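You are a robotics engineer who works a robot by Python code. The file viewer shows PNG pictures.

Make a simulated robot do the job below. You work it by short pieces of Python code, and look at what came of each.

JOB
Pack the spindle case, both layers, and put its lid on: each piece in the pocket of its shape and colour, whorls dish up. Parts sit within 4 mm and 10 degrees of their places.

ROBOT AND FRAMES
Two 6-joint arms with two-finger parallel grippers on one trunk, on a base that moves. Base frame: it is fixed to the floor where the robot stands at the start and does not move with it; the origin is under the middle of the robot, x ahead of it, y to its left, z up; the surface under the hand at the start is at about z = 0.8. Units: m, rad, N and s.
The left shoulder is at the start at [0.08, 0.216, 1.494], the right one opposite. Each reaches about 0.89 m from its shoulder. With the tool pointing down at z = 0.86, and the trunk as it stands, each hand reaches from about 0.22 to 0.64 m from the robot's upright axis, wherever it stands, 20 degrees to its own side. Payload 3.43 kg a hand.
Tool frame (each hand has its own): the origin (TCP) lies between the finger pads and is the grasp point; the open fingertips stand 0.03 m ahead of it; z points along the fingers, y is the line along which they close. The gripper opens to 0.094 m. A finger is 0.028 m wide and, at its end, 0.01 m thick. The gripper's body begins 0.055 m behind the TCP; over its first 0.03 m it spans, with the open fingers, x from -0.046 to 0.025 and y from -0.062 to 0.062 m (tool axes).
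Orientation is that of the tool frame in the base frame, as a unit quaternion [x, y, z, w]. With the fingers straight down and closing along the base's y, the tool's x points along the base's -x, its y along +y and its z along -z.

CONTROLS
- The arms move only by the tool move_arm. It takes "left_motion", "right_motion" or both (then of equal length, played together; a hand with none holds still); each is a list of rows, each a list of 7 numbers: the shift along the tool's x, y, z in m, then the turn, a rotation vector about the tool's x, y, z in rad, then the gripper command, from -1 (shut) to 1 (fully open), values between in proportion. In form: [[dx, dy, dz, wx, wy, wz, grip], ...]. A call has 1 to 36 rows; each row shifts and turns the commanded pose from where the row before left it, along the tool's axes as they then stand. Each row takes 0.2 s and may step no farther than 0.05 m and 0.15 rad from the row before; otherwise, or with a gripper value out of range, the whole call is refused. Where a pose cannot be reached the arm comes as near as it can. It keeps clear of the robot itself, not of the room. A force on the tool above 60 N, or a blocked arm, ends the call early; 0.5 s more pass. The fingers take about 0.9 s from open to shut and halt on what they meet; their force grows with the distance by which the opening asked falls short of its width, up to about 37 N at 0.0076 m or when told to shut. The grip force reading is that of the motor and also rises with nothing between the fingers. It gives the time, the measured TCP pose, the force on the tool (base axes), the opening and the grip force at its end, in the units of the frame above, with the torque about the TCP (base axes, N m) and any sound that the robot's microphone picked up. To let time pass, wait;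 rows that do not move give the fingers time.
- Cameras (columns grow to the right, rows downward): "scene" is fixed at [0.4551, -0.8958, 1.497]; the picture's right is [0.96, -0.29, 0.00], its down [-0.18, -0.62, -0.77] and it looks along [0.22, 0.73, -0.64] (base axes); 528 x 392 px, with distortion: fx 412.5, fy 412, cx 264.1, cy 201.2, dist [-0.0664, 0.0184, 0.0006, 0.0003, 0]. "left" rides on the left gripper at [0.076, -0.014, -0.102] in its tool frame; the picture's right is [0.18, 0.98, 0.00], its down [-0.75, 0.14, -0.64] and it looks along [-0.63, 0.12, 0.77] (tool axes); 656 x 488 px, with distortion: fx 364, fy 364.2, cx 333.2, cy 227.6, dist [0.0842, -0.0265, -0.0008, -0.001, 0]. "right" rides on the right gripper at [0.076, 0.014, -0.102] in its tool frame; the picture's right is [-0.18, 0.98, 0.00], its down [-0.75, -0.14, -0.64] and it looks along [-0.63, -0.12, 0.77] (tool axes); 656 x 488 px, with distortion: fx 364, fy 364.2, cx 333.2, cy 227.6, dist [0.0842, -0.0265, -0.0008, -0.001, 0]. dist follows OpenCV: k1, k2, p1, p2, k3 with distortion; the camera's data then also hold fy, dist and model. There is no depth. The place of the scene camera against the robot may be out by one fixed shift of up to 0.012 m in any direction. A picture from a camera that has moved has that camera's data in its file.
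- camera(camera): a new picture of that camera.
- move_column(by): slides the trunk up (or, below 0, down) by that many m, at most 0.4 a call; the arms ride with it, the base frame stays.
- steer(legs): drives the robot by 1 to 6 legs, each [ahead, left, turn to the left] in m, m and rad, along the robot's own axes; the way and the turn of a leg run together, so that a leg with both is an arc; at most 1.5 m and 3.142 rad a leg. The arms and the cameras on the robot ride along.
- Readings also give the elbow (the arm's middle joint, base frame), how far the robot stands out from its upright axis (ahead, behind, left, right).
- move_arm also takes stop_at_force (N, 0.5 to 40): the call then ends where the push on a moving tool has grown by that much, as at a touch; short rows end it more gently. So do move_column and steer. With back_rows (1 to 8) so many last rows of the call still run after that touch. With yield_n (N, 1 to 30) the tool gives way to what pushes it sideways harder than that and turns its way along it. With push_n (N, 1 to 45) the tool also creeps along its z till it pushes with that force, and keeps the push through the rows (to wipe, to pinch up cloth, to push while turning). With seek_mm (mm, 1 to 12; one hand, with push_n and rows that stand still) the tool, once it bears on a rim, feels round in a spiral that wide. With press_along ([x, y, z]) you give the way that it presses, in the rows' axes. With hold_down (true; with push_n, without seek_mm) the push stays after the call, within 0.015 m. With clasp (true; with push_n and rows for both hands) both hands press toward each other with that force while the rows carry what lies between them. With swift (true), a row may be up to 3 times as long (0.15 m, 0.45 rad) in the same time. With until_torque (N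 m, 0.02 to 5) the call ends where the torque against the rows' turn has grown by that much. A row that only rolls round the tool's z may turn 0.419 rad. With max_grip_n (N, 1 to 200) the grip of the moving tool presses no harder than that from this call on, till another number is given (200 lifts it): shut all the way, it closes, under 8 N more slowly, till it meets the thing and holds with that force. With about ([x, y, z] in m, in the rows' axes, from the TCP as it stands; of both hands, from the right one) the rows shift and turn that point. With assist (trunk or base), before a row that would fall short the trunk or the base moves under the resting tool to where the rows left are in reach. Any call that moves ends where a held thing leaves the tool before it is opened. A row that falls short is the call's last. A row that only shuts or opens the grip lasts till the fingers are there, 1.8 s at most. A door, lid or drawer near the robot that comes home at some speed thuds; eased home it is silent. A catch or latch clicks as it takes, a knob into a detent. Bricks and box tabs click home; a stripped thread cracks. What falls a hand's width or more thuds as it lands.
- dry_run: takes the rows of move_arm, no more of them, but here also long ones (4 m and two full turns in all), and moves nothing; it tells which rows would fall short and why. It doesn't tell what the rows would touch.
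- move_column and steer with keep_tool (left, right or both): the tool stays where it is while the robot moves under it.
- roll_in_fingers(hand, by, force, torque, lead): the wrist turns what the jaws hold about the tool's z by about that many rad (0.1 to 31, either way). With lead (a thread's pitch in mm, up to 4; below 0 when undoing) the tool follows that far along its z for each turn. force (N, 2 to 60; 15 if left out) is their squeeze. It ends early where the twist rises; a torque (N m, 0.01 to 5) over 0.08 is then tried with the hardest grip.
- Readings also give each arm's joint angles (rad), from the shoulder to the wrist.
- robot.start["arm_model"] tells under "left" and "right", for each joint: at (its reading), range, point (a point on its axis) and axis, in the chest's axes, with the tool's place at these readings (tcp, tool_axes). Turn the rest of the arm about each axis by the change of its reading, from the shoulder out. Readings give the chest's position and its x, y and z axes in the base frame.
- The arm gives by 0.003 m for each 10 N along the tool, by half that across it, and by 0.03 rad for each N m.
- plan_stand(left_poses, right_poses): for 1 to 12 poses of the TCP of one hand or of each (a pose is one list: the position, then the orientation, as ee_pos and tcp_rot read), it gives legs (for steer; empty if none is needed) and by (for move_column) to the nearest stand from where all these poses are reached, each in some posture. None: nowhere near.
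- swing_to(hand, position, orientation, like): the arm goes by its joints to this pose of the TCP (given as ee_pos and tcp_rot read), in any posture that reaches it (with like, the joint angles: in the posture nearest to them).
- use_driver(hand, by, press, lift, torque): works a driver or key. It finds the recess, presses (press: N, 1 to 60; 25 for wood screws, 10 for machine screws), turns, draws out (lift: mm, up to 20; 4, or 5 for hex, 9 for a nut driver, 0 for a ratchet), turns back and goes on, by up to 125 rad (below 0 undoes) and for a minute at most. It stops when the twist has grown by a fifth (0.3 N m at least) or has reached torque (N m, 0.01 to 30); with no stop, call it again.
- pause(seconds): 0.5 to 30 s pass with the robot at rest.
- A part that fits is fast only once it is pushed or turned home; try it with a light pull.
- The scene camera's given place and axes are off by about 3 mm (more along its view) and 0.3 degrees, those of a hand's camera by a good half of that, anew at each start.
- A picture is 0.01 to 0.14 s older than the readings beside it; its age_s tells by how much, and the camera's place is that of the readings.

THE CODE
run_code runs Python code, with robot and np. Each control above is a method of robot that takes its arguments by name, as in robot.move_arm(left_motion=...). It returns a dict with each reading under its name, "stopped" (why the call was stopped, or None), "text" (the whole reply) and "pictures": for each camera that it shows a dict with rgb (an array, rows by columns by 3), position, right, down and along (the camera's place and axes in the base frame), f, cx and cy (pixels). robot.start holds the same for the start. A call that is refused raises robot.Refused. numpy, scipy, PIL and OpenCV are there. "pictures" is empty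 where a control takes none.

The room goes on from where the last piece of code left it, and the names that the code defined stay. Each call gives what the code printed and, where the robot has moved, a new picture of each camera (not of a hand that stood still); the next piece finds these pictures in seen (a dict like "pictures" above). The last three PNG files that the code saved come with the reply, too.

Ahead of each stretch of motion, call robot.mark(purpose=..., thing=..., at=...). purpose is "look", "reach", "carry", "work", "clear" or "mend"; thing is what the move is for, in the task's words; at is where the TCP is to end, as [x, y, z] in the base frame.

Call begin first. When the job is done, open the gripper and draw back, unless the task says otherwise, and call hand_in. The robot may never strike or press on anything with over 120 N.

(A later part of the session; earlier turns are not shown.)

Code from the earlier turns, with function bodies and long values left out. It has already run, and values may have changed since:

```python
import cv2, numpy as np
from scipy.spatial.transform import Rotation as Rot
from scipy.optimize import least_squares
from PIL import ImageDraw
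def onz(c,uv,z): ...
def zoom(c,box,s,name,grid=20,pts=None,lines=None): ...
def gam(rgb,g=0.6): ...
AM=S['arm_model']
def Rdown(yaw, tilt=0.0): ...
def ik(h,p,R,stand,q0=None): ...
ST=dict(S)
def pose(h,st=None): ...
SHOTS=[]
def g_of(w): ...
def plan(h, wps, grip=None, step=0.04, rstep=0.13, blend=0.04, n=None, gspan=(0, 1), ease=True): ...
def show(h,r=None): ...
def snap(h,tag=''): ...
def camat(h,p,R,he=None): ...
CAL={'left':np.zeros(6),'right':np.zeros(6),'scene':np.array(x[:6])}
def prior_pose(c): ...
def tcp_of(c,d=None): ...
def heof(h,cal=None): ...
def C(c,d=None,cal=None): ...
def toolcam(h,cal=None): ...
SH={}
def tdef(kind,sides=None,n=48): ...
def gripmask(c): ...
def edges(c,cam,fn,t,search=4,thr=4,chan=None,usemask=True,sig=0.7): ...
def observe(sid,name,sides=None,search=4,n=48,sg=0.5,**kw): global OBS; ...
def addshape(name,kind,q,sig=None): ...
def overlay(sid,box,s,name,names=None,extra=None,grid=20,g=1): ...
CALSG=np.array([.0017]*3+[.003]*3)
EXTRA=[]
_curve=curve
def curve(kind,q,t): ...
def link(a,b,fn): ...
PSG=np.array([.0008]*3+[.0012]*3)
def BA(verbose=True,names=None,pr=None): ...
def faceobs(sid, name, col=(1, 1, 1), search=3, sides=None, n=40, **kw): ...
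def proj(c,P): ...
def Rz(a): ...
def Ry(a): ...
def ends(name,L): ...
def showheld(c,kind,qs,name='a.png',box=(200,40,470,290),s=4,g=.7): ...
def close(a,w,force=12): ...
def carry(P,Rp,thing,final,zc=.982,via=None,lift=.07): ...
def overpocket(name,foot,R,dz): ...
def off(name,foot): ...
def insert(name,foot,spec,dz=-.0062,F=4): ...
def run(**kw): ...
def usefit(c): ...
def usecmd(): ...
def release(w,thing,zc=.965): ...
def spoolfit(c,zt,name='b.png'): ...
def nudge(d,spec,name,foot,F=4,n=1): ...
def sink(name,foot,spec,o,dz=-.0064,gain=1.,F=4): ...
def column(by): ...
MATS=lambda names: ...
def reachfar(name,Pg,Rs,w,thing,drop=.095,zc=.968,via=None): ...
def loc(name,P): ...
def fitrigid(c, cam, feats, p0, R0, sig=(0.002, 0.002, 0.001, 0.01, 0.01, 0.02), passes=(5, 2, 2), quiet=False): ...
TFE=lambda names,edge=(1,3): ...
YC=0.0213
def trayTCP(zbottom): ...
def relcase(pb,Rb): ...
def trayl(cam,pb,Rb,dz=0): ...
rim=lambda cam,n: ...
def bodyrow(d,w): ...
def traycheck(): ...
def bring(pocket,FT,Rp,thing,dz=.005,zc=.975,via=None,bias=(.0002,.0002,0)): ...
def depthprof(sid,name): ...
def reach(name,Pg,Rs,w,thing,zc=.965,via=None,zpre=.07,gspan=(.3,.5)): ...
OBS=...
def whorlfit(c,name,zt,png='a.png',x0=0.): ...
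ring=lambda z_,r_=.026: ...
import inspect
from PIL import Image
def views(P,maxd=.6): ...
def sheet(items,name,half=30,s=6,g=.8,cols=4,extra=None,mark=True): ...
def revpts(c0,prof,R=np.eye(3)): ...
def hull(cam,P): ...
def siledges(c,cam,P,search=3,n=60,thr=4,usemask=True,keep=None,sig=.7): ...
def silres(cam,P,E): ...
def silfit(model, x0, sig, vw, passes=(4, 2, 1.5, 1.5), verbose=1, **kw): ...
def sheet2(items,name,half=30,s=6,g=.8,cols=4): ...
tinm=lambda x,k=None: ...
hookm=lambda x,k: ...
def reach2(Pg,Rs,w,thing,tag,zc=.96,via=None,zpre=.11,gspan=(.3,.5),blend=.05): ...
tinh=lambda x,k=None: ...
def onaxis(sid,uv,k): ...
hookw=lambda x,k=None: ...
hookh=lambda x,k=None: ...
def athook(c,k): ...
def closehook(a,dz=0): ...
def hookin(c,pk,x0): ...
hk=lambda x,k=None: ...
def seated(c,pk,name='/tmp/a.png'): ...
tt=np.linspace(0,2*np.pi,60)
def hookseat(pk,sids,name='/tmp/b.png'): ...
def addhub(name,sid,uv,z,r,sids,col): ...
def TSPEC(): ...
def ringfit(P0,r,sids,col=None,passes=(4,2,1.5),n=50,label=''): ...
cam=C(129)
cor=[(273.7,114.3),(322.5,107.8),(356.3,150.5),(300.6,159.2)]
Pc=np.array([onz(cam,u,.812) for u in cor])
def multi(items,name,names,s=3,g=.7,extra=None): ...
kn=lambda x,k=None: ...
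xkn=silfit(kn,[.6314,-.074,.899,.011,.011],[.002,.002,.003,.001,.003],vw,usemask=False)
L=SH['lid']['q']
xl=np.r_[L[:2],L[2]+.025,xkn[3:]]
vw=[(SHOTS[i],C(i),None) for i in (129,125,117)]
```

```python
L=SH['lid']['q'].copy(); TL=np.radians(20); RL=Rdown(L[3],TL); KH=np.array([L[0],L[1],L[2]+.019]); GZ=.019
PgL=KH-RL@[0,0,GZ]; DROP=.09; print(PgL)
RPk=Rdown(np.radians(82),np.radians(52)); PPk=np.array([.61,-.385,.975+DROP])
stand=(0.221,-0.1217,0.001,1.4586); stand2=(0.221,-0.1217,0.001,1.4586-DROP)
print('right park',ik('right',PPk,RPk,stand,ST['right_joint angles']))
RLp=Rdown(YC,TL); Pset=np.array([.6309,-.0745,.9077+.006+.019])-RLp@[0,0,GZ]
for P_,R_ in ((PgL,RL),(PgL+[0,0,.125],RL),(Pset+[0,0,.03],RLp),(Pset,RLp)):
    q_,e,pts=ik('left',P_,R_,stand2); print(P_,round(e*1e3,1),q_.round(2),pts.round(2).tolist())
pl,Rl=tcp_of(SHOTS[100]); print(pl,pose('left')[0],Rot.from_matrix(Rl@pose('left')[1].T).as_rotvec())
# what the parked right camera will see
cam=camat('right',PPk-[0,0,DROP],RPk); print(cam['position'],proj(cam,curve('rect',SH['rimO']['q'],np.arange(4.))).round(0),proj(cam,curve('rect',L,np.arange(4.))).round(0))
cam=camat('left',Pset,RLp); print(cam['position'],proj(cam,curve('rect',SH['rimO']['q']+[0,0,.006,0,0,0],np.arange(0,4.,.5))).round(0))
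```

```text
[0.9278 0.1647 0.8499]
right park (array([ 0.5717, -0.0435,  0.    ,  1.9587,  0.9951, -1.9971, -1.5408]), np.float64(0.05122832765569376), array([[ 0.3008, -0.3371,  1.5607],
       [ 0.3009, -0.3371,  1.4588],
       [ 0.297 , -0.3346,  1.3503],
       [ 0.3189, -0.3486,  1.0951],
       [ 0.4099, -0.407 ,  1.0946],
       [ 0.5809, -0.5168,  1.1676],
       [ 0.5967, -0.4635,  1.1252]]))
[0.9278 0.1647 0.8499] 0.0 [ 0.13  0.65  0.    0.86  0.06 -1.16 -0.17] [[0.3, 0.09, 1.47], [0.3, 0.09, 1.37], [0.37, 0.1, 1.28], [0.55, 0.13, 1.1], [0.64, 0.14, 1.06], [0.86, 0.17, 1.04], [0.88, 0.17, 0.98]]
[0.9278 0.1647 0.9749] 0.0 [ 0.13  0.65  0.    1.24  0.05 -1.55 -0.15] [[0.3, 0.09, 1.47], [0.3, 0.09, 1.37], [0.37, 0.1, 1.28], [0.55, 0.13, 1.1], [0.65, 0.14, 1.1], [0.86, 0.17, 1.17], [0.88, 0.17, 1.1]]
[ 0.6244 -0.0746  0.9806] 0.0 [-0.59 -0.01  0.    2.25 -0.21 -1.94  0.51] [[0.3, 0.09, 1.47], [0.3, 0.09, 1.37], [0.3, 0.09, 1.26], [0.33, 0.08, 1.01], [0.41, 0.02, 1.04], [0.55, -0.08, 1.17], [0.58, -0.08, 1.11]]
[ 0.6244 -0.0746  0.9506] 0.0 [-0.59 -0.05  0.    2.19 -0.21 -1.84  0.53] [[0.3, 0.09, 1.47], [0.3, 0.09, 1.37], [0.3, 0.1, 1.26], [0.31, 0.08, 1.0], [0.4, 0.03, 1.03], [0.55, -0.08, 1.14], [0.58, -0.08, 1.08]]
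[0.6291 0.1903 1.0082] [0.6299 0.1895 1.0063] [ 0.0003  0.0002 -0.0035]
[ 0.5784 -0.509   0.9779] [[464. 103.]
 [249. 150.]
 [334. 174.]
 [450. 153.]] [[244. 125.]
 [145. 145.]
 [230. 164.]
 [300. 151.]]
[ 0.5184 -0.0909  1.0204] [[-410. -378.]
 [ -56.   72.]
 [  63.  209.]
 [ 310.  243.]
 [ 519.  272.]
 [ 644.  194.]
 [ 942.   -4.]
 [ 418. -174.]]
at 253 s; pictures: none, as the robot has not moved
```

```python
rg=np.array(AM['right']['range']); Mk=gripmask(dict(rgb=SHOTS[133]['rgb'],hand='right',width=.094))
rimP=curve('rect',SH['rimO']['q'],np.linspace(0,4,80,endpoint=False)); sc=np.array(C(129)['position']); res=[]
def segd(a,b,c_,d):
    t=np.linspace(0,1,25); A=a+(b-a)*t[:,None]; B=c_+(d-c_)*t[:,None]; return np.linalg.norm(A[:,None]-B[None],axis=2).min()
for yaw in (45,60,75):
  for tilt in (50,60,70):
    for x in (.56,.62,.68):
      for y in (-.33,-.40):
        for z in (.93,.97):
            R_=Rdown(np.radians(yaw),np.radians(tilt)); P_=np.array([x,y,z])
            q_,e,pts=ik('right',P_,R_,stand2,[.4,0,0,1.9,.9,-1.7,-1.2])
            if e>5e-4: continue
            mg=min((q_-rg[:,0])[[0,1,3,4,5,6]].min(),(rg[:,1]-q_)[[0,1,3,4,5,6]].min())
            cam=camat('right',P_,R_); u=proj(cam,rimP); ok=(u[:,0]>8)&(u[:,0]<648)&(u[:,1]>8)&(u[:,1]<480)
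            vis=np.array([o_ and not Mk[int(v),int(u_)] for o_,(u_,v) in zip(ok,u)])
            occ=min(segd(sc,rimP[k],pts[i],pts[i+1]) for k in (0,10,20) for i in (2,3,4,5))
            res.append((round(vis.mean(),2),bool(vis[0]),bool(vis[20]),round(mg,2),round(occ,3),yaw,tilt,x,y,z,np.round(cam['position'],2).tolist(),pts[5].round(2).tolist(),u[[0,20]].round(0).tolist()))
for r_ in sorted([r_ for r_ in res if r_[1] and r_[2] and r_[3]>.06],reverse=True)[:25]: print(*r_)
```

```text
1.0 True True 0.31 0.102 60 70 0.62 -0.33 0.93 [0.55, -0.43, 0.89] [0.52, -0.5, 1.0] [[616.0, 76.0], [301.0, 124.0]]
1.0 True True 0.18 0.099 60 70 0.56 -0.33 0.93 [0.49, -0.43, 0.89] [0.46, -0.5, 1.0] [[469.0, 99.0], [245.0, 132.0]]
1.0 True True 0.14 0.137 60 70 0.62 -0.4 0.93 [0.55, -0.5, 0.89] [0.52, -0.57, 1.0] [[615.0, 67.0], [350.0, 111.0]]
1.0 True True 0.14 0.072 60 70 0.56 -0.33 0.97 [0.49, -0.43, 0.93] [0.46, -0.5, 1.04] [[466.0, 12.0], [231.0, 79.0]]
1.0 True True 0.1 0.105 75 70 0.62 -0.33 0.93 [0.57, -0.44, 0.89] [0.57, -0.52, 1.0] [[534.0, 87.0], [245.0, 135.0]]
0.94 True True 0.13 0.048 60 60 0.56 -0.33 0.97 [0.48, -0.43, 0.96] [0.47, -0.48, 1.07] [[462.0, 53.0], [246.0, 122.0]]
0.91 True True 0.08 0.09 60 60 0.62 -0.4 0.97 [0.54, -0.5, 0.96] [0.53, -0.55, 1.07] [[608.0, 34.0], [350.0, 109.0]]
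0.88 True True 0.41 0.1 45 70 0.56 -0.33 0.93 [0.46, -0.41, 0.89] [0.42, -0.47, 1.0] [[529.0, 91.0], [307.0, 120.0]]
0.84 True True 0.19 0.019 60 50 0.62 -0.33 0.97 [0.54, -0.43, 0.98] [0.54, -0.47, 1.1] [[594.0, 41.0], [308.0, 144.0]]
0.82 True True 0.26 0.056 45 60 0.56 -0.33 0.97 [0.46, -0.41, 0.96] [0.43, -0.46, 1.07] [[522.0, 29.0], [307.0, 114.0]]
0.81 True True 0.3 0.077 60 60 0.62 -0.33 0.93 [0.54, -0.43, 0.92] [0.53, -0.48, 1.03] [[609.0, 102.0], [309.0, 160.0]]
0.8 True True 0.19 0.137 45 70 0.56 -0.4 0.93 [0.46, -0.48, 0.89] [0.42, -0.54, 1.0] [[585.0, 73.0], [365.0, 107.0]]
0.78 True True 0.14 0.113 60 60 0.62 -0.4 0.93 [0.54, -0.5, 0.92] [0.53, -0.55, 1.03] [[609.0, 106.0], [357.0, 154.0]]
0.75 True True 0.15 0.087 45 60 0.56 -0.4 0.97 [0.46, -0.48, 0.96] [0.43, -0.53, 1.07] [[579.0, 39.0], [365.0, 111.0]]
0.74 True True 0.18 0.04 45 50 0.56 -0.33 0.97 [0.46, -0.41, 0.98] [0.45, -0.44, 1.1] [[515.0, 64.0], [316.0, 156.0]]
0.72 True True 0.28 0.047 60 50 0.62 -0.33 0.93 [0.54, -0.43, 0.94] [0.54, -0.47, 1.06] [[605.0, 128.0], [315.0, 195.0]]
0.71 True True 0.12 0.025 60 50 0.56 -0.33 0.97 [0.48, -0.43, 0.98] [0.48, -0.47, 1.1] [[460.0, 89.0], [256.0, 162.0]]
0.71 True True 0.09 0.08 75 60 0.62 -0.33 0.93 [0.57, -0.45, 0.92] [0.57, -0.5, 1.03] [[531.0, 119.0], [255.0, 169.0]]
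0.69 True True 0.38 0.078 45 60 0.56 -0.33 0.93 [0.46, -0.41, 0.92] [0.43, -0.46, 1.03] [[526.0, 118.0], [315.0, 161.0]]
0.66 True True 0.12 0.085 60 50 0.62 -0.4 0.93 [0.54, -0.5, 0.94] [0.54, -0.54, 1.06] [[607.0, 143.0], [363.0, 195.0]]
0.57 True True 0.21 0.115 45 60 0.56 -0.4 0.93 [0.46, -0.48, 0.92] [0.43, -0.53, 1.03] [[581.0, 111.0], [371.0, 153.0]]
0.56 True True 0.13 0.063 45 50 0.56 -0.4 0.97 [0.46, -0.48, 0.98] [0.45, -0.51, 1.1] [[571.0, 82.0], [371.0, 157.0]]
0.48 True True 0.21 0.092 45 50 0.56 -0.4 0.93 [0.46, -0.48, 0.94] [0.45, -0.51, 1.06] [[580.0, 147.0], [377.0, 196.0]]
at 253 s; pictures: none, as the robot has not moved
```

```python
RPk=Rdown(np.radians(60),np.radians(60)); PPk=np.array([.575,-.345,.963+DROP])
usecmd(); p,R=pose('right')
CML=[np.array([.6297,.1903,1.008]),tcp_of(SHOTS[100])[1]]
def usecml(): ST['left_ee_pos']=CML[0].copy(); ST['left_tcp_rot']=Rot.from_matrix(CML[1]).as_quat(); return CML[0].copy(),CML[1].copy()
def runL(**kw):
    r=run(**kw)
    for w in kw['left_motion']: CML[0]=CML[0]+CML[1]@np.array(w[:3]); CML[1]=CML[1]@Rot.from_rotvec(w[3:6]).as_matrix()
    return r
usecml()
wR=[(np.r_[p[:2],.975],R),(PPk,RPk)]; wL=[(PgL+[0,0,DROP],RL)]
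n=max(len(plan('right',wR,1.,blend=.05)),len(plan('left',wL,g_of(.042))))
rR=plan('right',wR,1.,blend=.05,n=n,gspan=(.3,.8)); rL=plan('left',wL,g_of(.042),n=n,gspan=(.3,.8))
t=robot.dry_run(right_motion=rR,left_motion=rL)['text']; print(n,t, np.abs(np.array(rR)[:,3:6]).max(), np.linalg.norm(np.array(rR)[:,3:6],axis=1).max(),np.linalg.norm(np.array(rL)[:,3:6],axis=1).max())
# the right fingertips on the way
pp,RR=p.copy(),R.copy()
for w in rR:
    pp=pp+RR@w[:3]; RR=RR@Rot.from_rotvec(w[3:6]).as_matrix(); print(pp.round(3),(pp+RR@[.014,0,.03]).round(3),(pp+RR@[.095,.014,-.09]).round(3),round(w[6],2))
```

```text
15 right hand would fall short: row 13, 14, 15 (row 13: the arm would meet the robot's body; short by 0.022 m and 0.122 rad; the last pose is in reach with the trunk moved by -0.05 m; with assist the robot looks for a place from which the rows are in reach) 0.08420151530339358 0.12702380436360763 0.09772995376855023
[ 0.679 -0.111  0.923] [ 0.665 -0.111  0.893] [ 0.583 -0.099  1.013] -0.55
[ 0.679 -0.111  0.956] [ 0.665 -0.112  0.926] [ 0.583 -0.099  1.046] -0.55
[ 0.674 -0.121  0.978] [ 0.661 -0.121  0.947] [ 0.575 -0.115  1.064] -0.55
[ 0.665 -0.142  0.985] [ 0.655 -0.141  0.954] [ 0.559 -0.148  1.063] -0.55
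[ 0.656 -0.162  0.992] [ 0.648 -0.161  0.96 ] [ 0.545 -0.181  1.06 ] -0.45
[ 0.647 -0.183  0.999] [ 0.642 -0.18   0.966] [ 0.533 -0.214  1.057] -0.24
[ 0.638 -0.203  1.006] [ 0.635 -0.199  0.973] [ 0.522 -0.246  1.052] -0.04
[ 0.629 -0.223  1.012] [ 0.629 -0.218  0.98 ] [ 0.514 -0.277  1.047] 0.17
[ 0.62  -0.244  1.019] [ 0.622 -0.237  0.987] [ 0.507 -0.309  1.042] 0.38
[ 0.611 -0.264  1.026] [ 0.615 -0.256  0.994] [ 0.503 -0.338  1.036] 0.59
[ 0.602 -0.285  1.033] [ 0.607 -0.274  1.002] [ 0.5   -0.368  1.031] 0.79
[ 0.593 -0.305  1.04 ] [ 0.6   -0.293  1.01 ] [ 0.498 -0.396  1.025] 1.0
[ 0.583 -0.326  1.047] [ 0.592 -0.311  1.018] [ 0.499 -0.423  1.02 ] 1.0
[ 0.578 -0.339  1.051] [ 0.587 -0.323  1.023] [ 0.5   -0.439  1.017] 1.0
[ 0.575 -0.345  1.053] [ 0.584 -0.329  1.026] [ 0.5   -0.447  1.016] 1.0
at 253 s; pictures: scene
```

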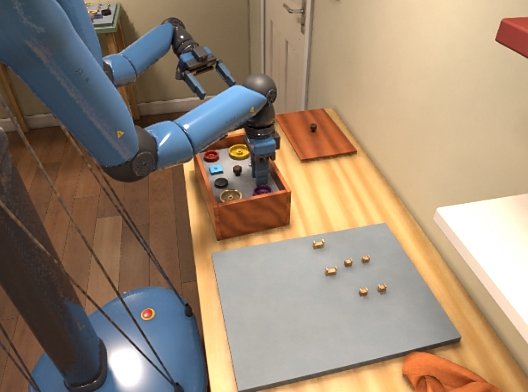

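```python
cands=[]
for x,y,z,yaw,tilt in ((.60,-.335,.96,60,60),(.615,-.335,.96,62,60),(.63,-.335,.96,66,60),(.62,-.335,.955,62,64),(.64,-.34,.96,70,60)):
    RPk=Rdown(np.radians(yaw),np.radians(tilt)); PPk=np.array([x,y,z+DROP]); wR=[(np.r_[p[:2],.975],R),(PPk,RPk)]
    t=robot.dry_run(right_motion=plan('right',wR,1.,blend=.05))['text']
    cam=camat('right',PPk-[0,0,DROP],RPk); print(x,y,z,yaw,tilt,t[:110],np.round(cam['position'],3),proj(cam,curve('rect',SH['rimO']['q'],np.arange(4.))).round(0).tolist(),proj(cam,curve('rect',SH['rimO']['q']+[0,0,.03,0,0,0],np.arange(2.))).round(0).tolist())
```

```text
0.6 -0.335 0.96 60 60 every row is in reach [ 0.525 -0.437  0.945] [[554.0, 48.0], [287.0, 125.0], [426.0, 123.0], [590.0, 85.0]] [[556.0, 113.0], [294.0, 163.0]]
0.615 -0.335 0.96 62 60 every row is in reach [ 0.543 -0.44   0.945] [[582.0, 40.0], [294.0, 122.0], [426.0, 123.0], [592.0, 85.0]] [[584.0, 108.0], [301.0, 162.0]]
0.63 -0.335 0.96 66 60 every row is in reach [ 0.566 -0.445  0.945] [[600.0, 38.0], [295.0, 120.0], [415.0, 125.0], [576.0, 89.0]] [[601.0, 105.0], [302.0, 161.0]]
0.62 -0.335 0.955 62 64 every row is in reach [ 0.549 -0.439  0.931] [[601.0, 34.0], [297.0, 112.0], [428.0, 104.0], [600.0, 66.0]] [[599.0, 105.0], [304.0, 153.0]]
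0.64 -0.34 0.96 70 60 every row is in reach [ 0.584 -0.454  0.945] [[600.0, 42.0], [295.0, 120.0], [402.0, 127.0], [556.0, 94.0]] [[601.0, 106.0], [303.0, 161.0]]
at 253 s; pictures: scene
```

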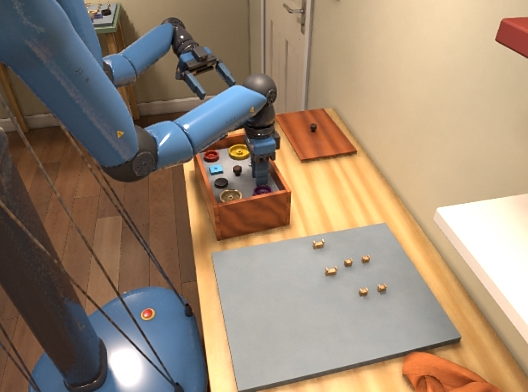

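```python
RPk=Rdown(np.radians(60),np.radians(60)); PPk=np.array([.60,-.335,.96+DROP]); usecmd(); usecml(); p,R=pose('right')
wR=[(np.r_[p[:2],.975],R),(PPk,RPk)]; wL=[(PgL+[0,0,DROP],RL)]
n=max(len(plan('right',wR,1.,blend=.05)),len(plan('left',wL,g_of(.042))))
rR=plan('right',wR,1.,blend=.05,n=n,gspan=(.3,.8)); rL=plan('left',wL,g_of(.042),n=n,gspan=(.3,.8))
t=robot.dry_run(right_motion=rR,left_motion=rL)['text']; print(n,t)
if 'fall short' not in t:
    robot.mark(purpose='reach',thing='lid',at=[float(v) for v in PgL])
    r=runL(right_motion=rR,left_motion=rL)
    cl=snap('left','over lid'); cr=snap('right','park high')
    knm=lambda x,k=None:revpts(x[:3],[(.0108*.86,-.012),(.0108,-.010),(.0108,-.002),(.0108*.8,0)])
    overlay(cl['id'],(0,0,656,340),2,'/tmp/a.png',names=['lid'],extra=[curve('circle',[L[0],L[1],L[2]+.025,.0087],tt)],g=.8)
    overlay(cr['id'],(0,0,656,340),2,'/tmp/b.png',names=['lid','rimO'],g=.8)
```

```text
15 every row is in reach
left t=255.9 p [0.9289 0.1649 0.9375] ypr [ -1.54 -20.03   0.16] w 0.0416 gf 0.1 F [0.2, 0.2, -1.7] chest z 1.4586 stopped: None
right t=255.9 p [ 0.6001 -0.3359  1.05  ] ypr [ 60.6  -60.13  -0.41] w 0.0942 gf 0.2 F [-0.2, -0.6, 0.3] chest z 1.4586 stopped: None
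at 256 s; pictures: scene, right, left, a.png, b.png
```

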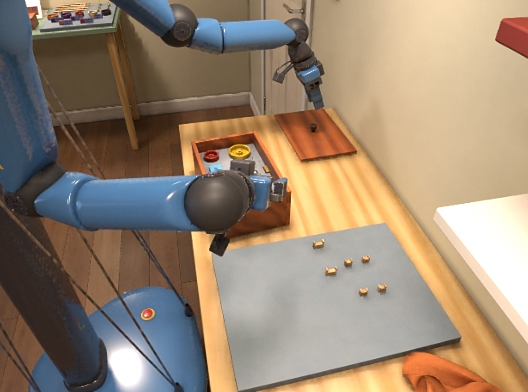

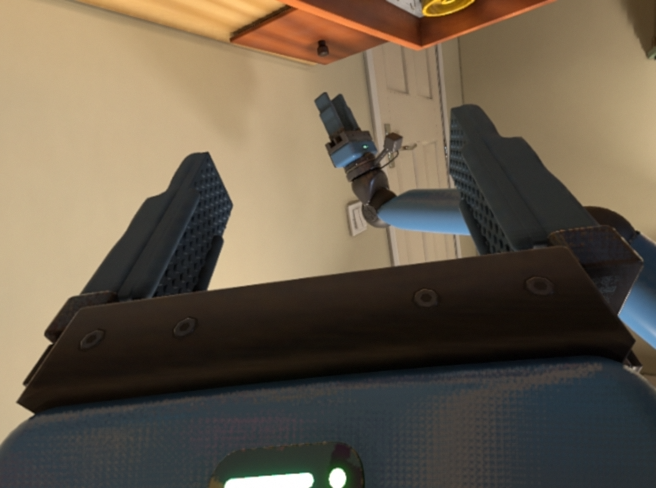

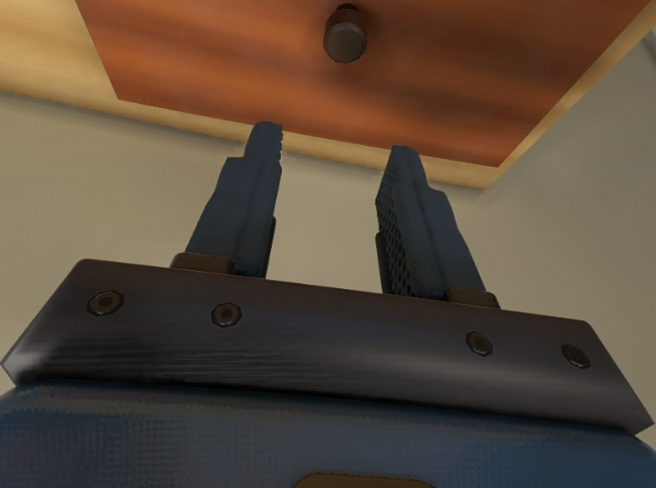

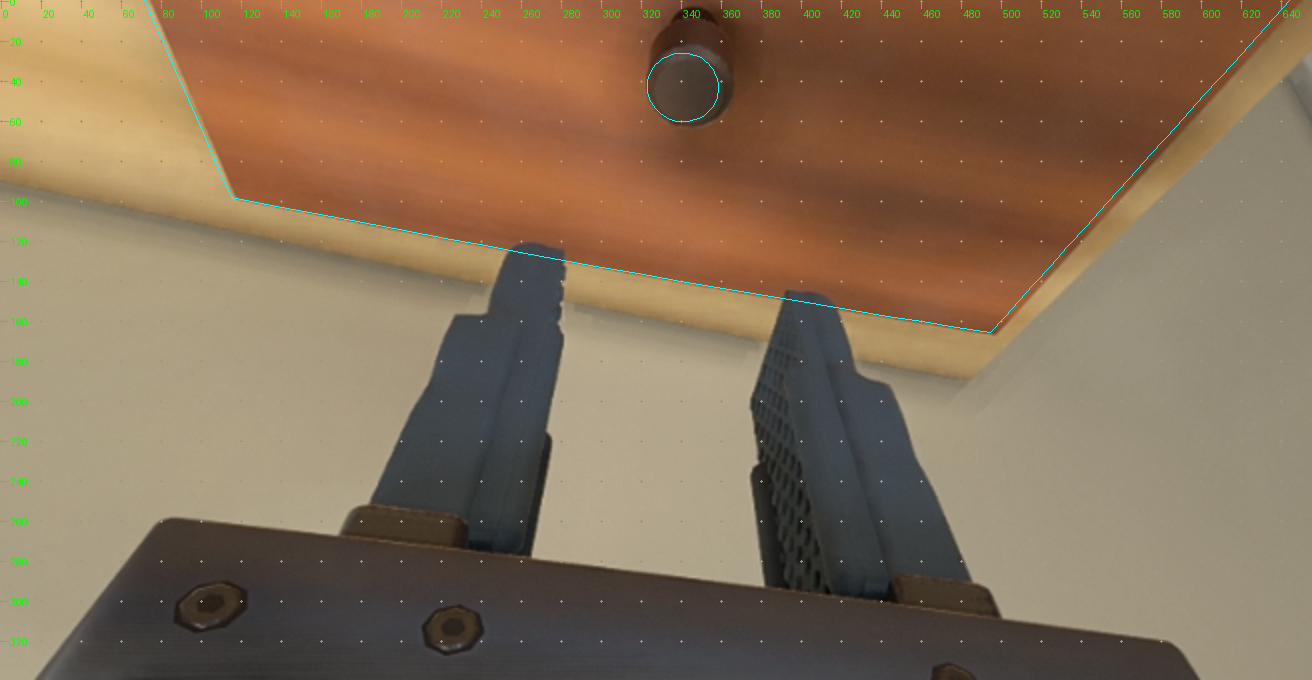

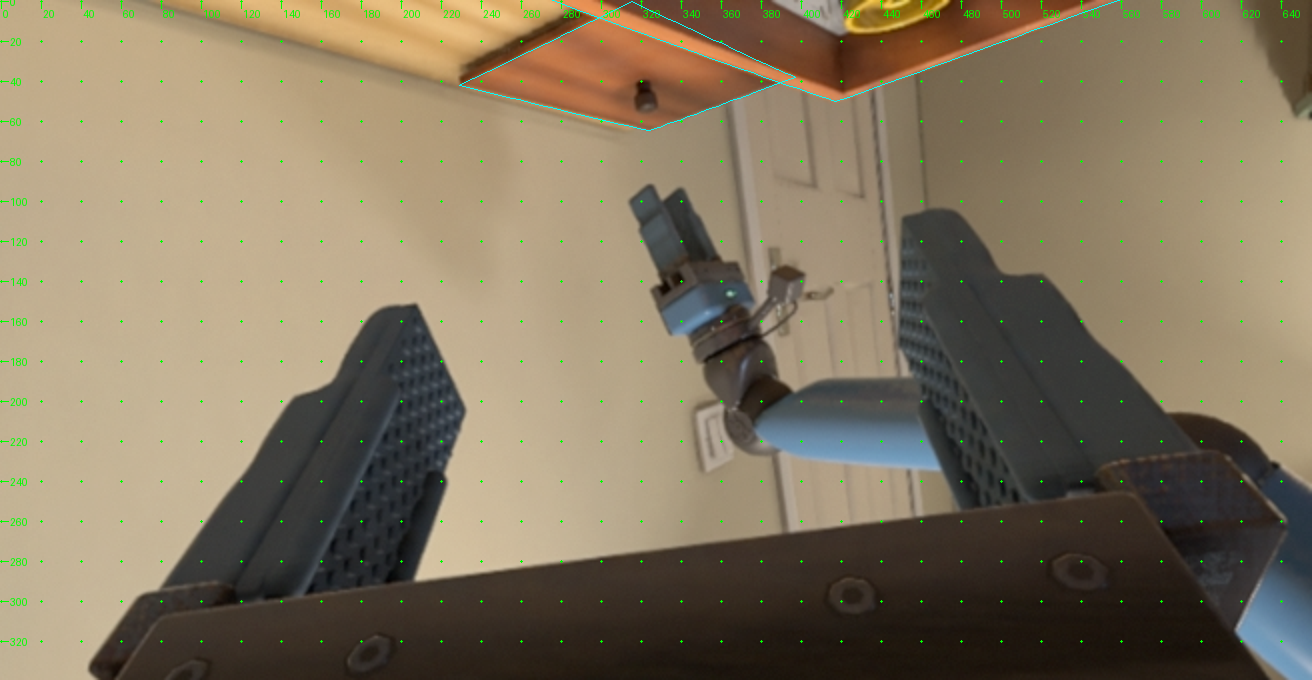

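```python
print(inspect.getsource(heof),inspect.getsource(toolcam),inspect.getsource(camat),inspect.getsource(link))
def crop4(c,uvs):
    ims=[]
    for u,v in uvs:
        zoom(gam(c['rgb'],.55),(u-22,v-18,u+22,v+18),7,'/tmp/_t.bmp',grid=5); ims.append(np.array(Image.open('/tmp/_t.bmp')))
    return np.hstack(ims)
BR=[(92,339),(185,327),(426,298),(540,286)]; BL=[(105,302),(226,314),(480,343),(576,355)]
Image.fromarray(np.vstack([crop4(SHOTS[121],BR),crop4(cl,BL)])).save('/tmp/a.png')
```

```text
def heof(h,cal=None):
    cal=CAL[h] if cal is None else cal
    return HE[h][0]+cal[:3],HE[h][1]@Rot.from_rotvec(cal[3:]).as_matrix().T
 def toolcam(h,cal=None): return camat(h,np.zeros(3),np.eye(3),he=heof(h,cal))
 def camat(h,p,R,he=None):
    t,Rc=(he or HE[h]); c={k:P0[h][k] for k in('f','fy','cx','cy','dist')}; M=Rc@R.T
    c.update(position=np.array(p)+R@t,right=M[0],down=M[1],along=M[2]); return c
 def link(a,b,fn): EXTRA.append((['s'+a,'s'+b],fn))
at 256 s; pictures: a.png
```

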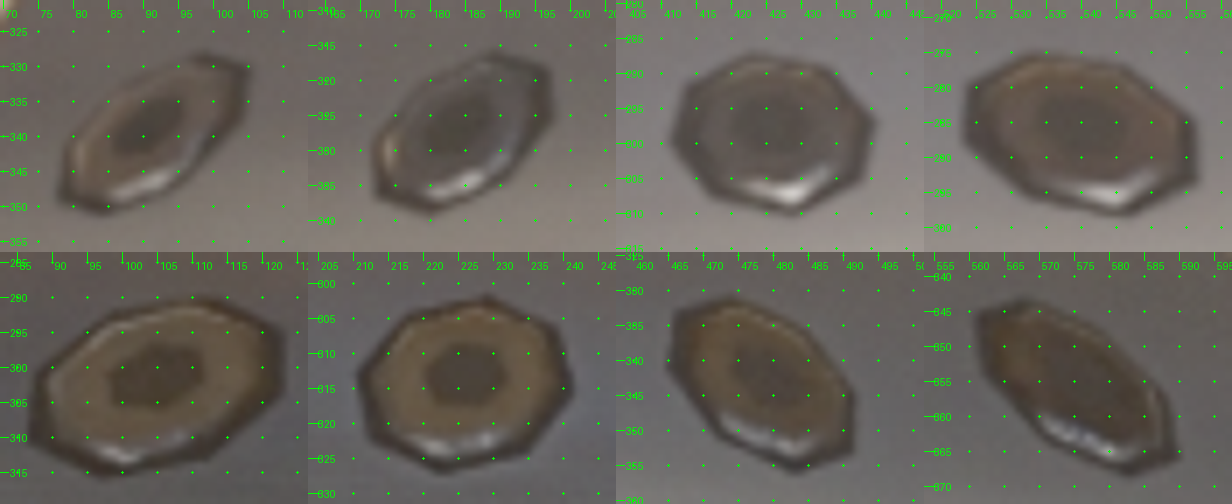

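```python
BRu=np.array([(90.5,338.3),(184.2,326.2),(426.0,297.6),(540.4,285.2)]); BLu=np.array([(105.0,301.5),(226.0,313.1),(479.6,342.7),(576.3,354.7)])
BG=np.array([.015,-.062,.022,.04])
def boltres(cL,cR,ret=False):
    TLc=toolcam('left',cL); TRc=toolcam('right',cR)
    def f(b):
        P=np.array([[b[0],y,b[1]] for y in(-b[3],-b[2],b[2],b[3])]); return np.r_[(proj(TRc,P)-BRu).ravel(),(proj(TLc,P)-BLu).ravel()]
    b=BG.copy()
    for _ in range(4):
        r=f(b); J=np.stack([(f(b+1e-6*e)-r)/1e-6 for e in np.eye(4)],1); b=b-np.linalg.lstsq(J,r,rcond=None)[0]
    return (b,f(b)) if ret else f(b)/.5
BG,rr=boltres(CAL['left'],CAL['right'],True); print(BG,rr.round(1))
EXTRA.append((['left','right'],boltres))
addshape('kL','circle',[L[0],L[1],L[2]+.025,.0087]); 
for s_ in (4,2):
    observe(cl['id'],'lid',None,s_,n=200); observe(cr['id'],'lid',(1,2),min(s_,2),n=120); observe(cr['id'],'rimO',(2,3),min(s_,2),n=160); observe(cr['id'],'rimI',(1,),1.5,n=160)
    BA(0)
BA(1,pr=['lid']); print('left cal',(CAL['left']*1e3).round(2)); BG,rr=boltres(CAL['left'],CAL['right'],True); print(BG,rr.round(1))
L=SH['lid']['q'].copy()
xk=silfit(knm,[L[0],L[1],L[2]+.025],[.002,.002,.0007],[(cl,C(cl['id']),None),(cr,C(cr['id']),None)],passes=(3,2,1.5))
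pl,Rl=usefit(cl); print('left tcp',pl,'cmd',CML[0],'knob top',xk,'head centre in tool after drop',Rl.T@(xk-[0,0,.006]-pl+[0,0,DROP]))
sheet2([(cl,C(cl['id']),knm(xk),[]),(cr,C(cr['id']),knm(xk),[])],'/tmp/b.png',half=36,s=8,cols=2,g=.7)
overlay(cl['id'],(0,0,656,240),2,'/tmp/a.png',names=['lid'],g=.8)
```

```text
[ 0.0241 -0.0637  0.0218  0.0397] [-0.3  0.5 -0.6  0.5  0.4  0.2  0.6  0.7  0.5 -0.3  0.7 -0.2 -0.2 -0.8
 -0.4 -0.4]
right [-0.91  1.54 -1.7   1.58 -1.5   1.96] sd [0.13 0.09 0.43 0.34 0.41 0.48]
134 [-0.41 -0.99 -0.12 -0.59  0.16 -0.04] [0.9278 0.1645 0.9384]
135 [ 0.18 -0.06  0.13  0.64 -0.59 -0.39] [ 0.6004 -0.3362  1.0496]
lid [ 0.9345  0.1653  0.813  -0.0271  0.1802  0.2794] sd [0.5 0.5 0.5 1.9 0.6 0.9] [(100, 52, 0.05), (123, 98, 0.11), (74, 46, 0.07), (76, 24, 0.09), (81, 27, 0.05), (82, 24, 0.06), (134, 120, 0.06), (135, 79, 0.09)]
left cal [-0.74  0.06  1.59 -1.82 -2.51 -1.94]
[ 0.0242 -0.0639  0.0217  0.0396] [ 0.1 -0.  -0.3  0.   0.1 -0.2  0.   0.3 -0.1 -0.1  0.3  0.2 -0.  -0.3
 -0.1  0.1]
fit [0.9346 0.165  0.8375] [(134, 42, 0.16), (135, 58, 0.2)]
left tcp [0.9278 0.1645 0.9384] cmd [0.9278 0.1647 0.9399] knob top [0.9346 0.165  0.8375] head centre in tool after drop [-0.0006  0.0007  0.0182]
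at 256 s; pictures: b.png, a.png
```

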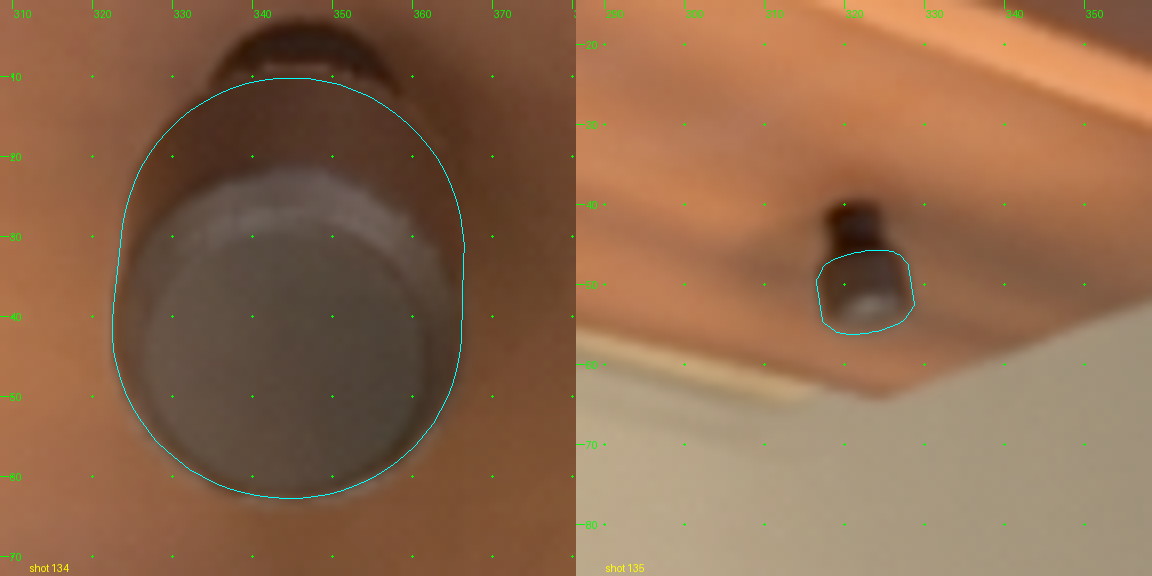

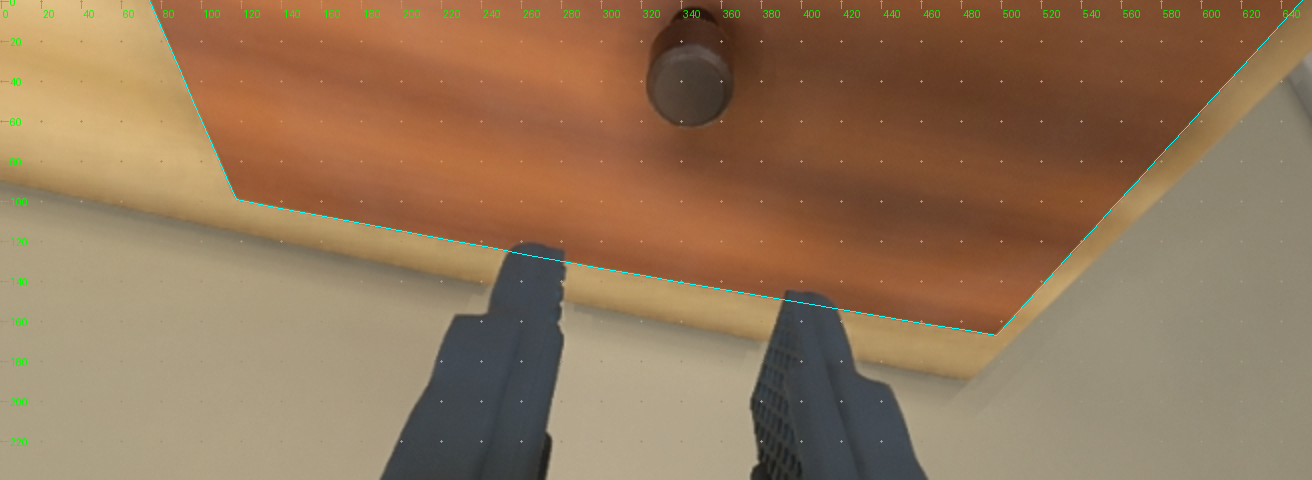

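```python
r=column(-.0885); CML[0]=CML[0]+[0,0,-.0885]; show('left',r)
cl=snap('left','at lid'); cr=snap('right','park'); cs=snap('scene','at lid')
for s_ in (4,2):
    observe(cl['id'],'lid',None,s_,n=200); observe(cr['id'],'rimO',None,min(s_,2.5),n=160); observe(cr['id'],'rimI',(1,2),1.5,n=160); observe(cr['id'],'lid',(1,),1.5,n=120)
    BA(0)
BA(1,pr=['lid','rimO','rimI']); L=SH['lid']['q'].copy()
xk=silfit(knm,xk,[.002,.002,.0005],[(cl,C(cl['id']),None)],passes=(3,2,1.5))
pl,Rl=usefit(cl); a=Rl.T@(xk-[0,0,.006]-pl); print('left tcp',pl,'cmd',CML[0],'head centre in tool',a)
overlay(cl['id'],(0,0,656,340),2,'/tmp/a.png',names=['lid'],g=.8)
overlay(cr['id'],(200,0,656,200),3,'/tmp/b.png',names=['lid','rimO','rimI'],g=.7)
```

```text
right t=257.6 p [ 0.6005 -0.3348  0.9625] ypr [ 60.38 -59.91  -0.15] w 0.0942 gf 0.1 F [0.1, -0.1, -0.1] chest z 1.3712 stopped: None
left t=257.6 p [0.927  0.1641 0.8505] ypr [ -1.64 -20.17   0.06] w 0.0416 gf 0.1 F [-1.2, 0.4, 0.4] chest z 1.3712 stopped: None
right [-0.9   1.53 -1.73  1.5  -1.66  2.05] sd [0.13 0.09 0.4  0.34 0.39 0.47]
136 [ 0.48 -0.08 -0.01 -0.38 -0.07  0.18] [0.9271 0.1648 0.8505]
137 [-0.65 -0.09  0.14  1.58  0.29  0.35] [ 0.5999 -0.3349  0.9625]
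lid [ 0.9344  0.1654  0.813  -0.0275  0.18    0.2797] sd [0.5 0.4 0.5 1.8 0.6 0.8] [(74, 46, 0.07), (76, 24, 0.09), (81, 27, 0.05), (82, 24, 0.06), (134, 120, 0.06), (135, 79, 0.08), (136, 81, 0.09), (137, 16, 0.08)]
rimO [ 0.6309 -0.0744  0.9083  0.0209  0.1789  0.2786] sd [0.1 0.1 0.4 0.5 0.1 0.2] [(127, 5, 0.18), (131, 21, 0.13), (132, 17, 0.2), (133, 17, 0.29), (100, 106, 0.41), (123, 181, 0.61), (135, 35, 0.05), (137, 184, 0.4)]
rimI [ 0.6309 -0.0747  0.9081  0.0223  0.1607  0.2606] sd [0.1 0.1 0.4 0.5 0.1 0.2] [(125, 29, 0.24), (126, 4, 0.32), (131, 38, 0.29), (132, 22, 0.35), (133, 23, 0.39), (100, 117, 0.18), (135, 49, 0.09), (137, 88, 0.08)]
fit [0.934  0.1652 0.8378] [(136, 41, 0.19)]
left tcp [0.9271 0.1648 0.8505] cmd [0.9278 0.1647 0.8514] head centre in tool [-0.      0.0005  0.0199]
at 258 s; pictures: scene, right, left, a.png, b.png
```

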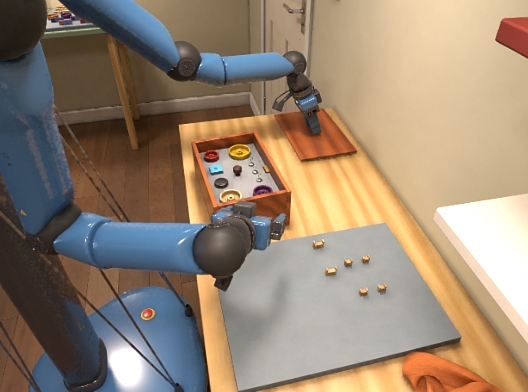

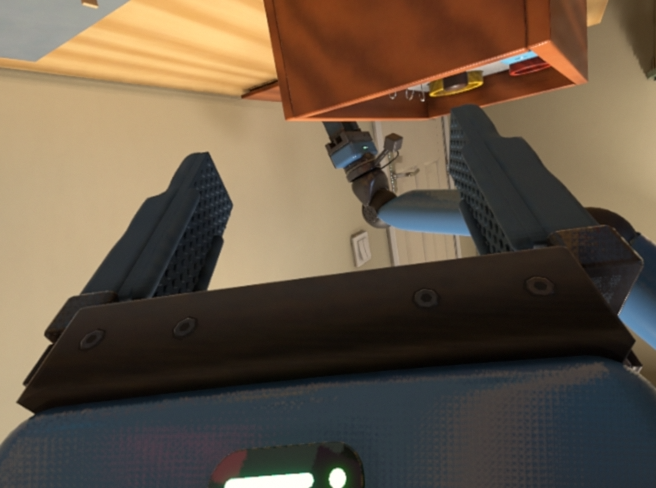

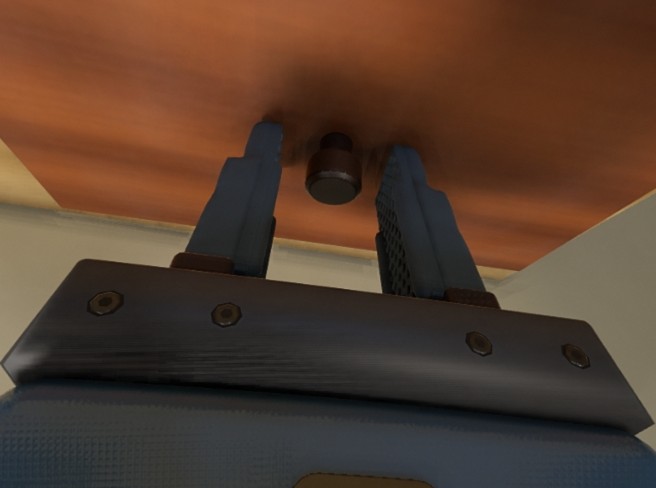

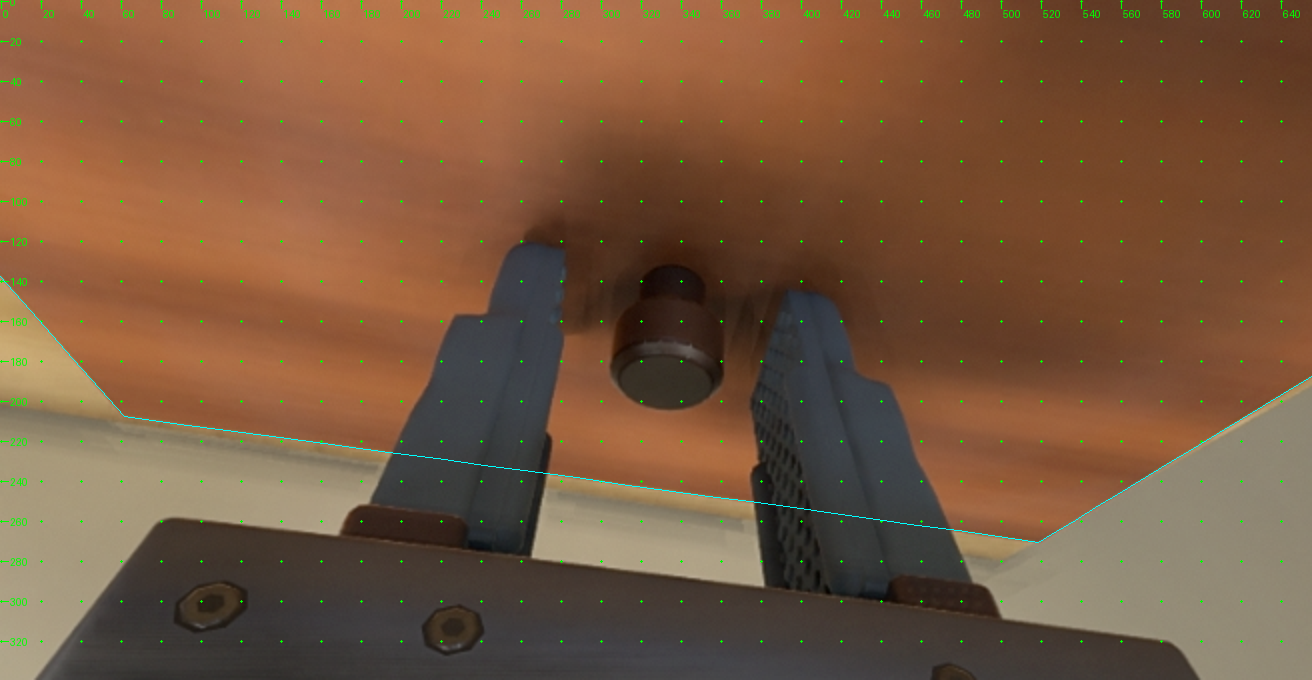

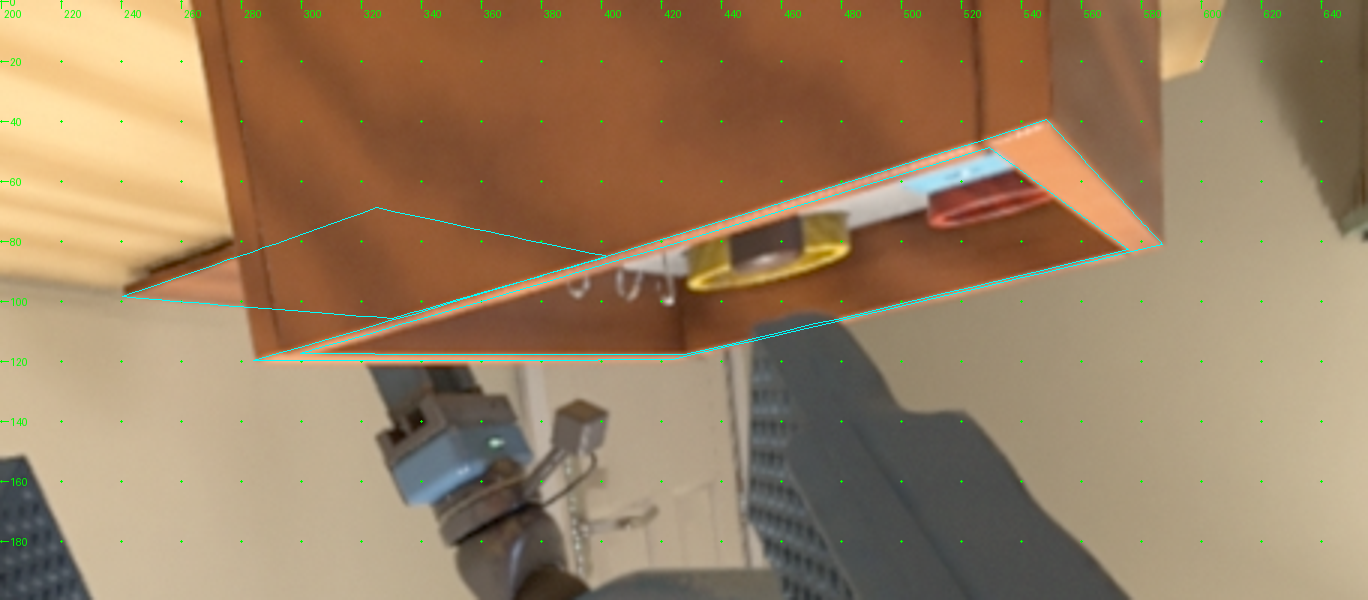

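```python
r=runL(left_motion=[[0,0,0,0,0,0,-1]],max_grip_n=35)
cl=snap('left','lid gripped')
TLc=toolcam('left')
LW=np.array([.1795,.2795])
def lidpts(pc,Rc,t,dz=0,size=None):
    s=LW if size is None else size
    return pc+curve('rect',np.array([0,0,dz,0,s[0],s[1]]),t)@Rc.T
def fitlidL(c,p0,R0_,passes=(4,2,1.5),verbose=1):
    # lid in the left tool frame; the knob's head stays between the pads
    x=np.zeros(6); T=toolcam('left'); k0=p0+R0_@[0,0,.019]
    mk=lambda x:(k0+x[:3]-Rot.from_rotvec(x[3:]).as_matrix()@R0_@[0,0,.019],Rot.from_rotvec(x[3:]).as_matrix()@R0_)
    t_=tdef('rect',None,200)
    for s in passes:
        e=edges(c,T,lambda t:lidpts(*mk(x),t),t_,s,3)
        f=lambda x:np.r_[((proj(T,lidpts(*mk(x),e[:,0]))-e[:,1:3])*e[:,3:5]).sum(1)/3,x/np.array([.0007,.0005,.0005,.03,.03,.03])*.15]
        o=least_squares(f,x,loss='soft_l1',f_scale=.15,x_scale=[1e-3]*3+[1e-2]*3); x=o.x
    if verbose: print('lid in hand change [mm,mrad]',(x*1e3).round(1),len(e),'res',round(float(np.median(np.abs(o.fun[:-6]))*3),2))
    return mk(x)
pH=Rl.T@(L[:3]-pl); RH_=Rl.T@Rz(L[3]) if callable(Rz) else None
pH,RH_=fitlidL(cl,pH,RH_)
zoom(gam(cl['rgb'],.8),(0,0,656,340),2,'/tmp/a.png',lines=[proj(TLc,lidpts(pH,RH_,np.linspace(.7,3.2,200)))])
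```

```text
left t=259.2 p [0.9276 0.1652 0.8492] ypr [ -1.64 -20.17   0.06] w 0.0218 gf 36.7 F [0.2, -1.1, -0.3] chest z 1.3714 stopped: None
lid in hand change [mm,mrad] [-0.2 -0.2 -0.7  2.3 -3.1  4. ] 85 res 0.06
at 259 s; pictures: scene, left, a.png
```

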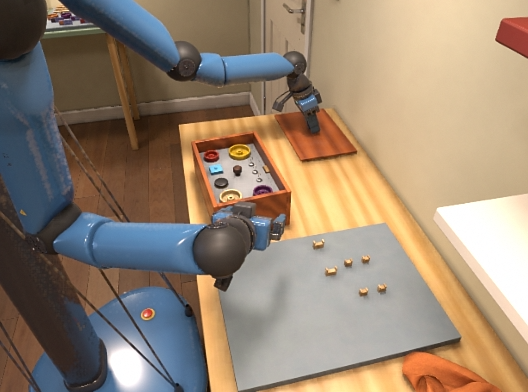

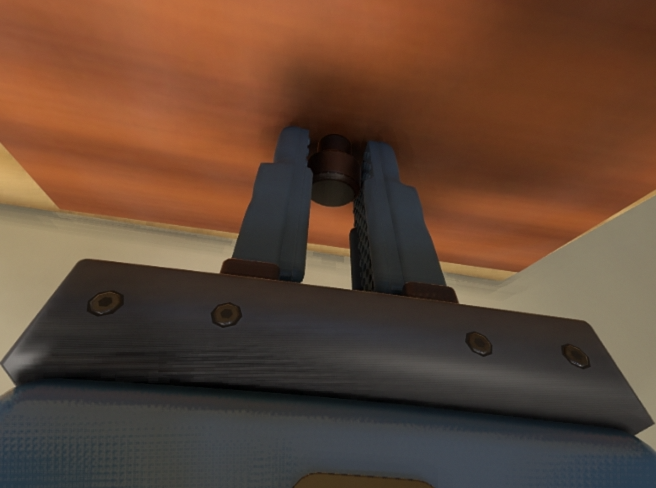

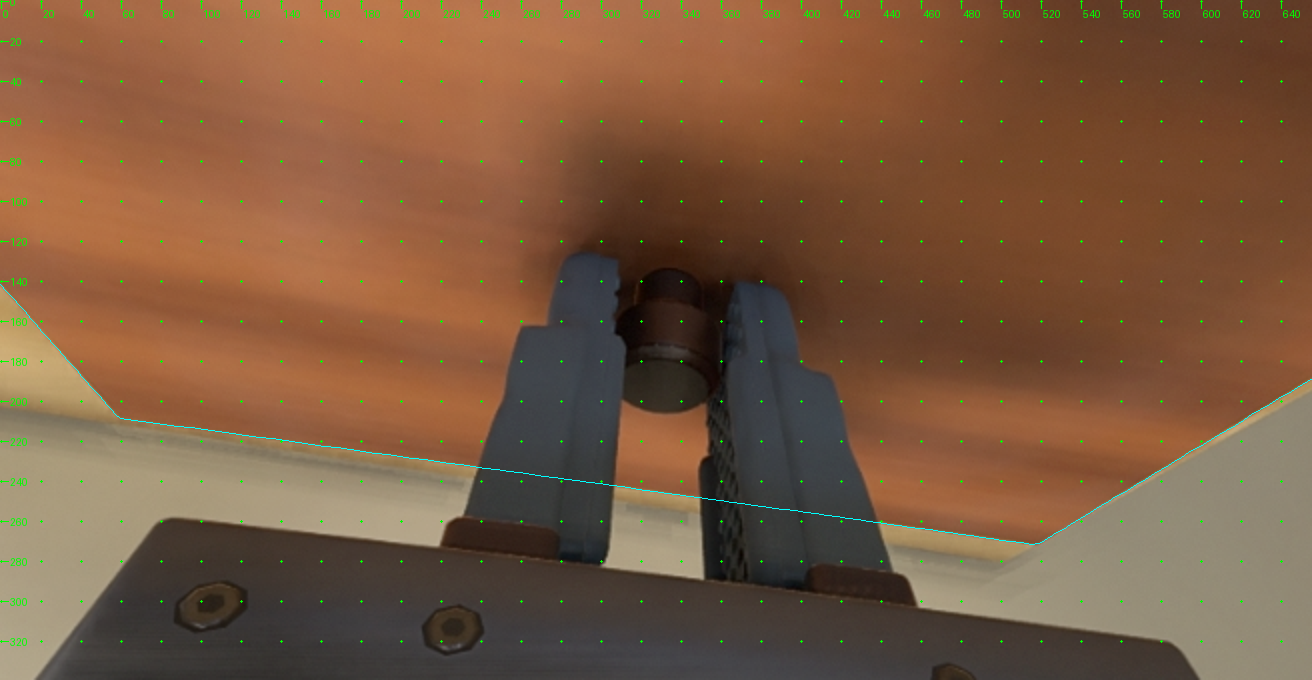

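```python
CC=np.array([.6309,-.0745]); ZR=.9081; YCASE=.0215
def tcp_for_lid(ztop):
    Rt=Rz(YCASE)@RH_.T; return np.r_[CC,ztop]-Rt@pH,Rt
Ph,Rt=tcp_for_lid(.9285); p,R=usecml(); ZC=.987
wps=[(p+[-.004,0,.07],R),([p[0]-.07,p[1]-.05,ZC],R),(np.r_[Ph[:2],ZC],Rt),(Ph+[0,0,.001],Rt)]
rows=plan('left',wps,step=.03,blend=.045); t=robot.dry_run(left_motion=rows)['text']; print(len(rows),t,Ph)
if 'fall short' not in t:
    robot.mark(purpose='carry',thing='lid',at=[float(v) for v in Ph-[0,0,.014]])
    r=runL(left_motion=rows)
    cl=snap('left','lid over case'); cr=snap('right','lid over case'); cs=snap('scene','lid over case')
    pH2,RH2=fitlidL(cl,pH,RH_)
    pl,Rl=tcp_of(cl); pW,RW=pl+Rl@pH2,Rl@RH2; print('lid centre',pW,'rot vs case [mrad]',(Rot.from_matrix(RW@Rz(YCASE).T).as_rotvec()*1e3).round(1))
    CAMR=C(137)
    zoom(gam(cr['rgb'],.7),(260,10,620,170),4,'/tmp/a.png',lines=[proj(CAMR,lidpts(pW,RW,np.linspace(0,4,201)))])
    zoom(gam(cr['rgb'],.7),(260,10,620,170),4,'/tmp/b.png')
```

```text
19 every row is in reach [ 0.6237 -0.0753  0.9652]
left t=263.3 p [ 0.6224 -0.0744  0.9665] ypr [  1.55 -19.93   0.42] w 0.0218 gf 37.2 F [0.0, -0.5, -2.8] chest z 1.3714 stopped: None
lid in hand change [mm,mrad] [-0.1 -0.2 -0.1 -1.3  0.7 -2.2] 85 res 0.06
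lid centre [ 0.6297 -0.0745  0.9304] rot vs case [mrad] [3.8 1.1 4.9]
at 263 s; pictures: scene, left, a.png, b.png
```

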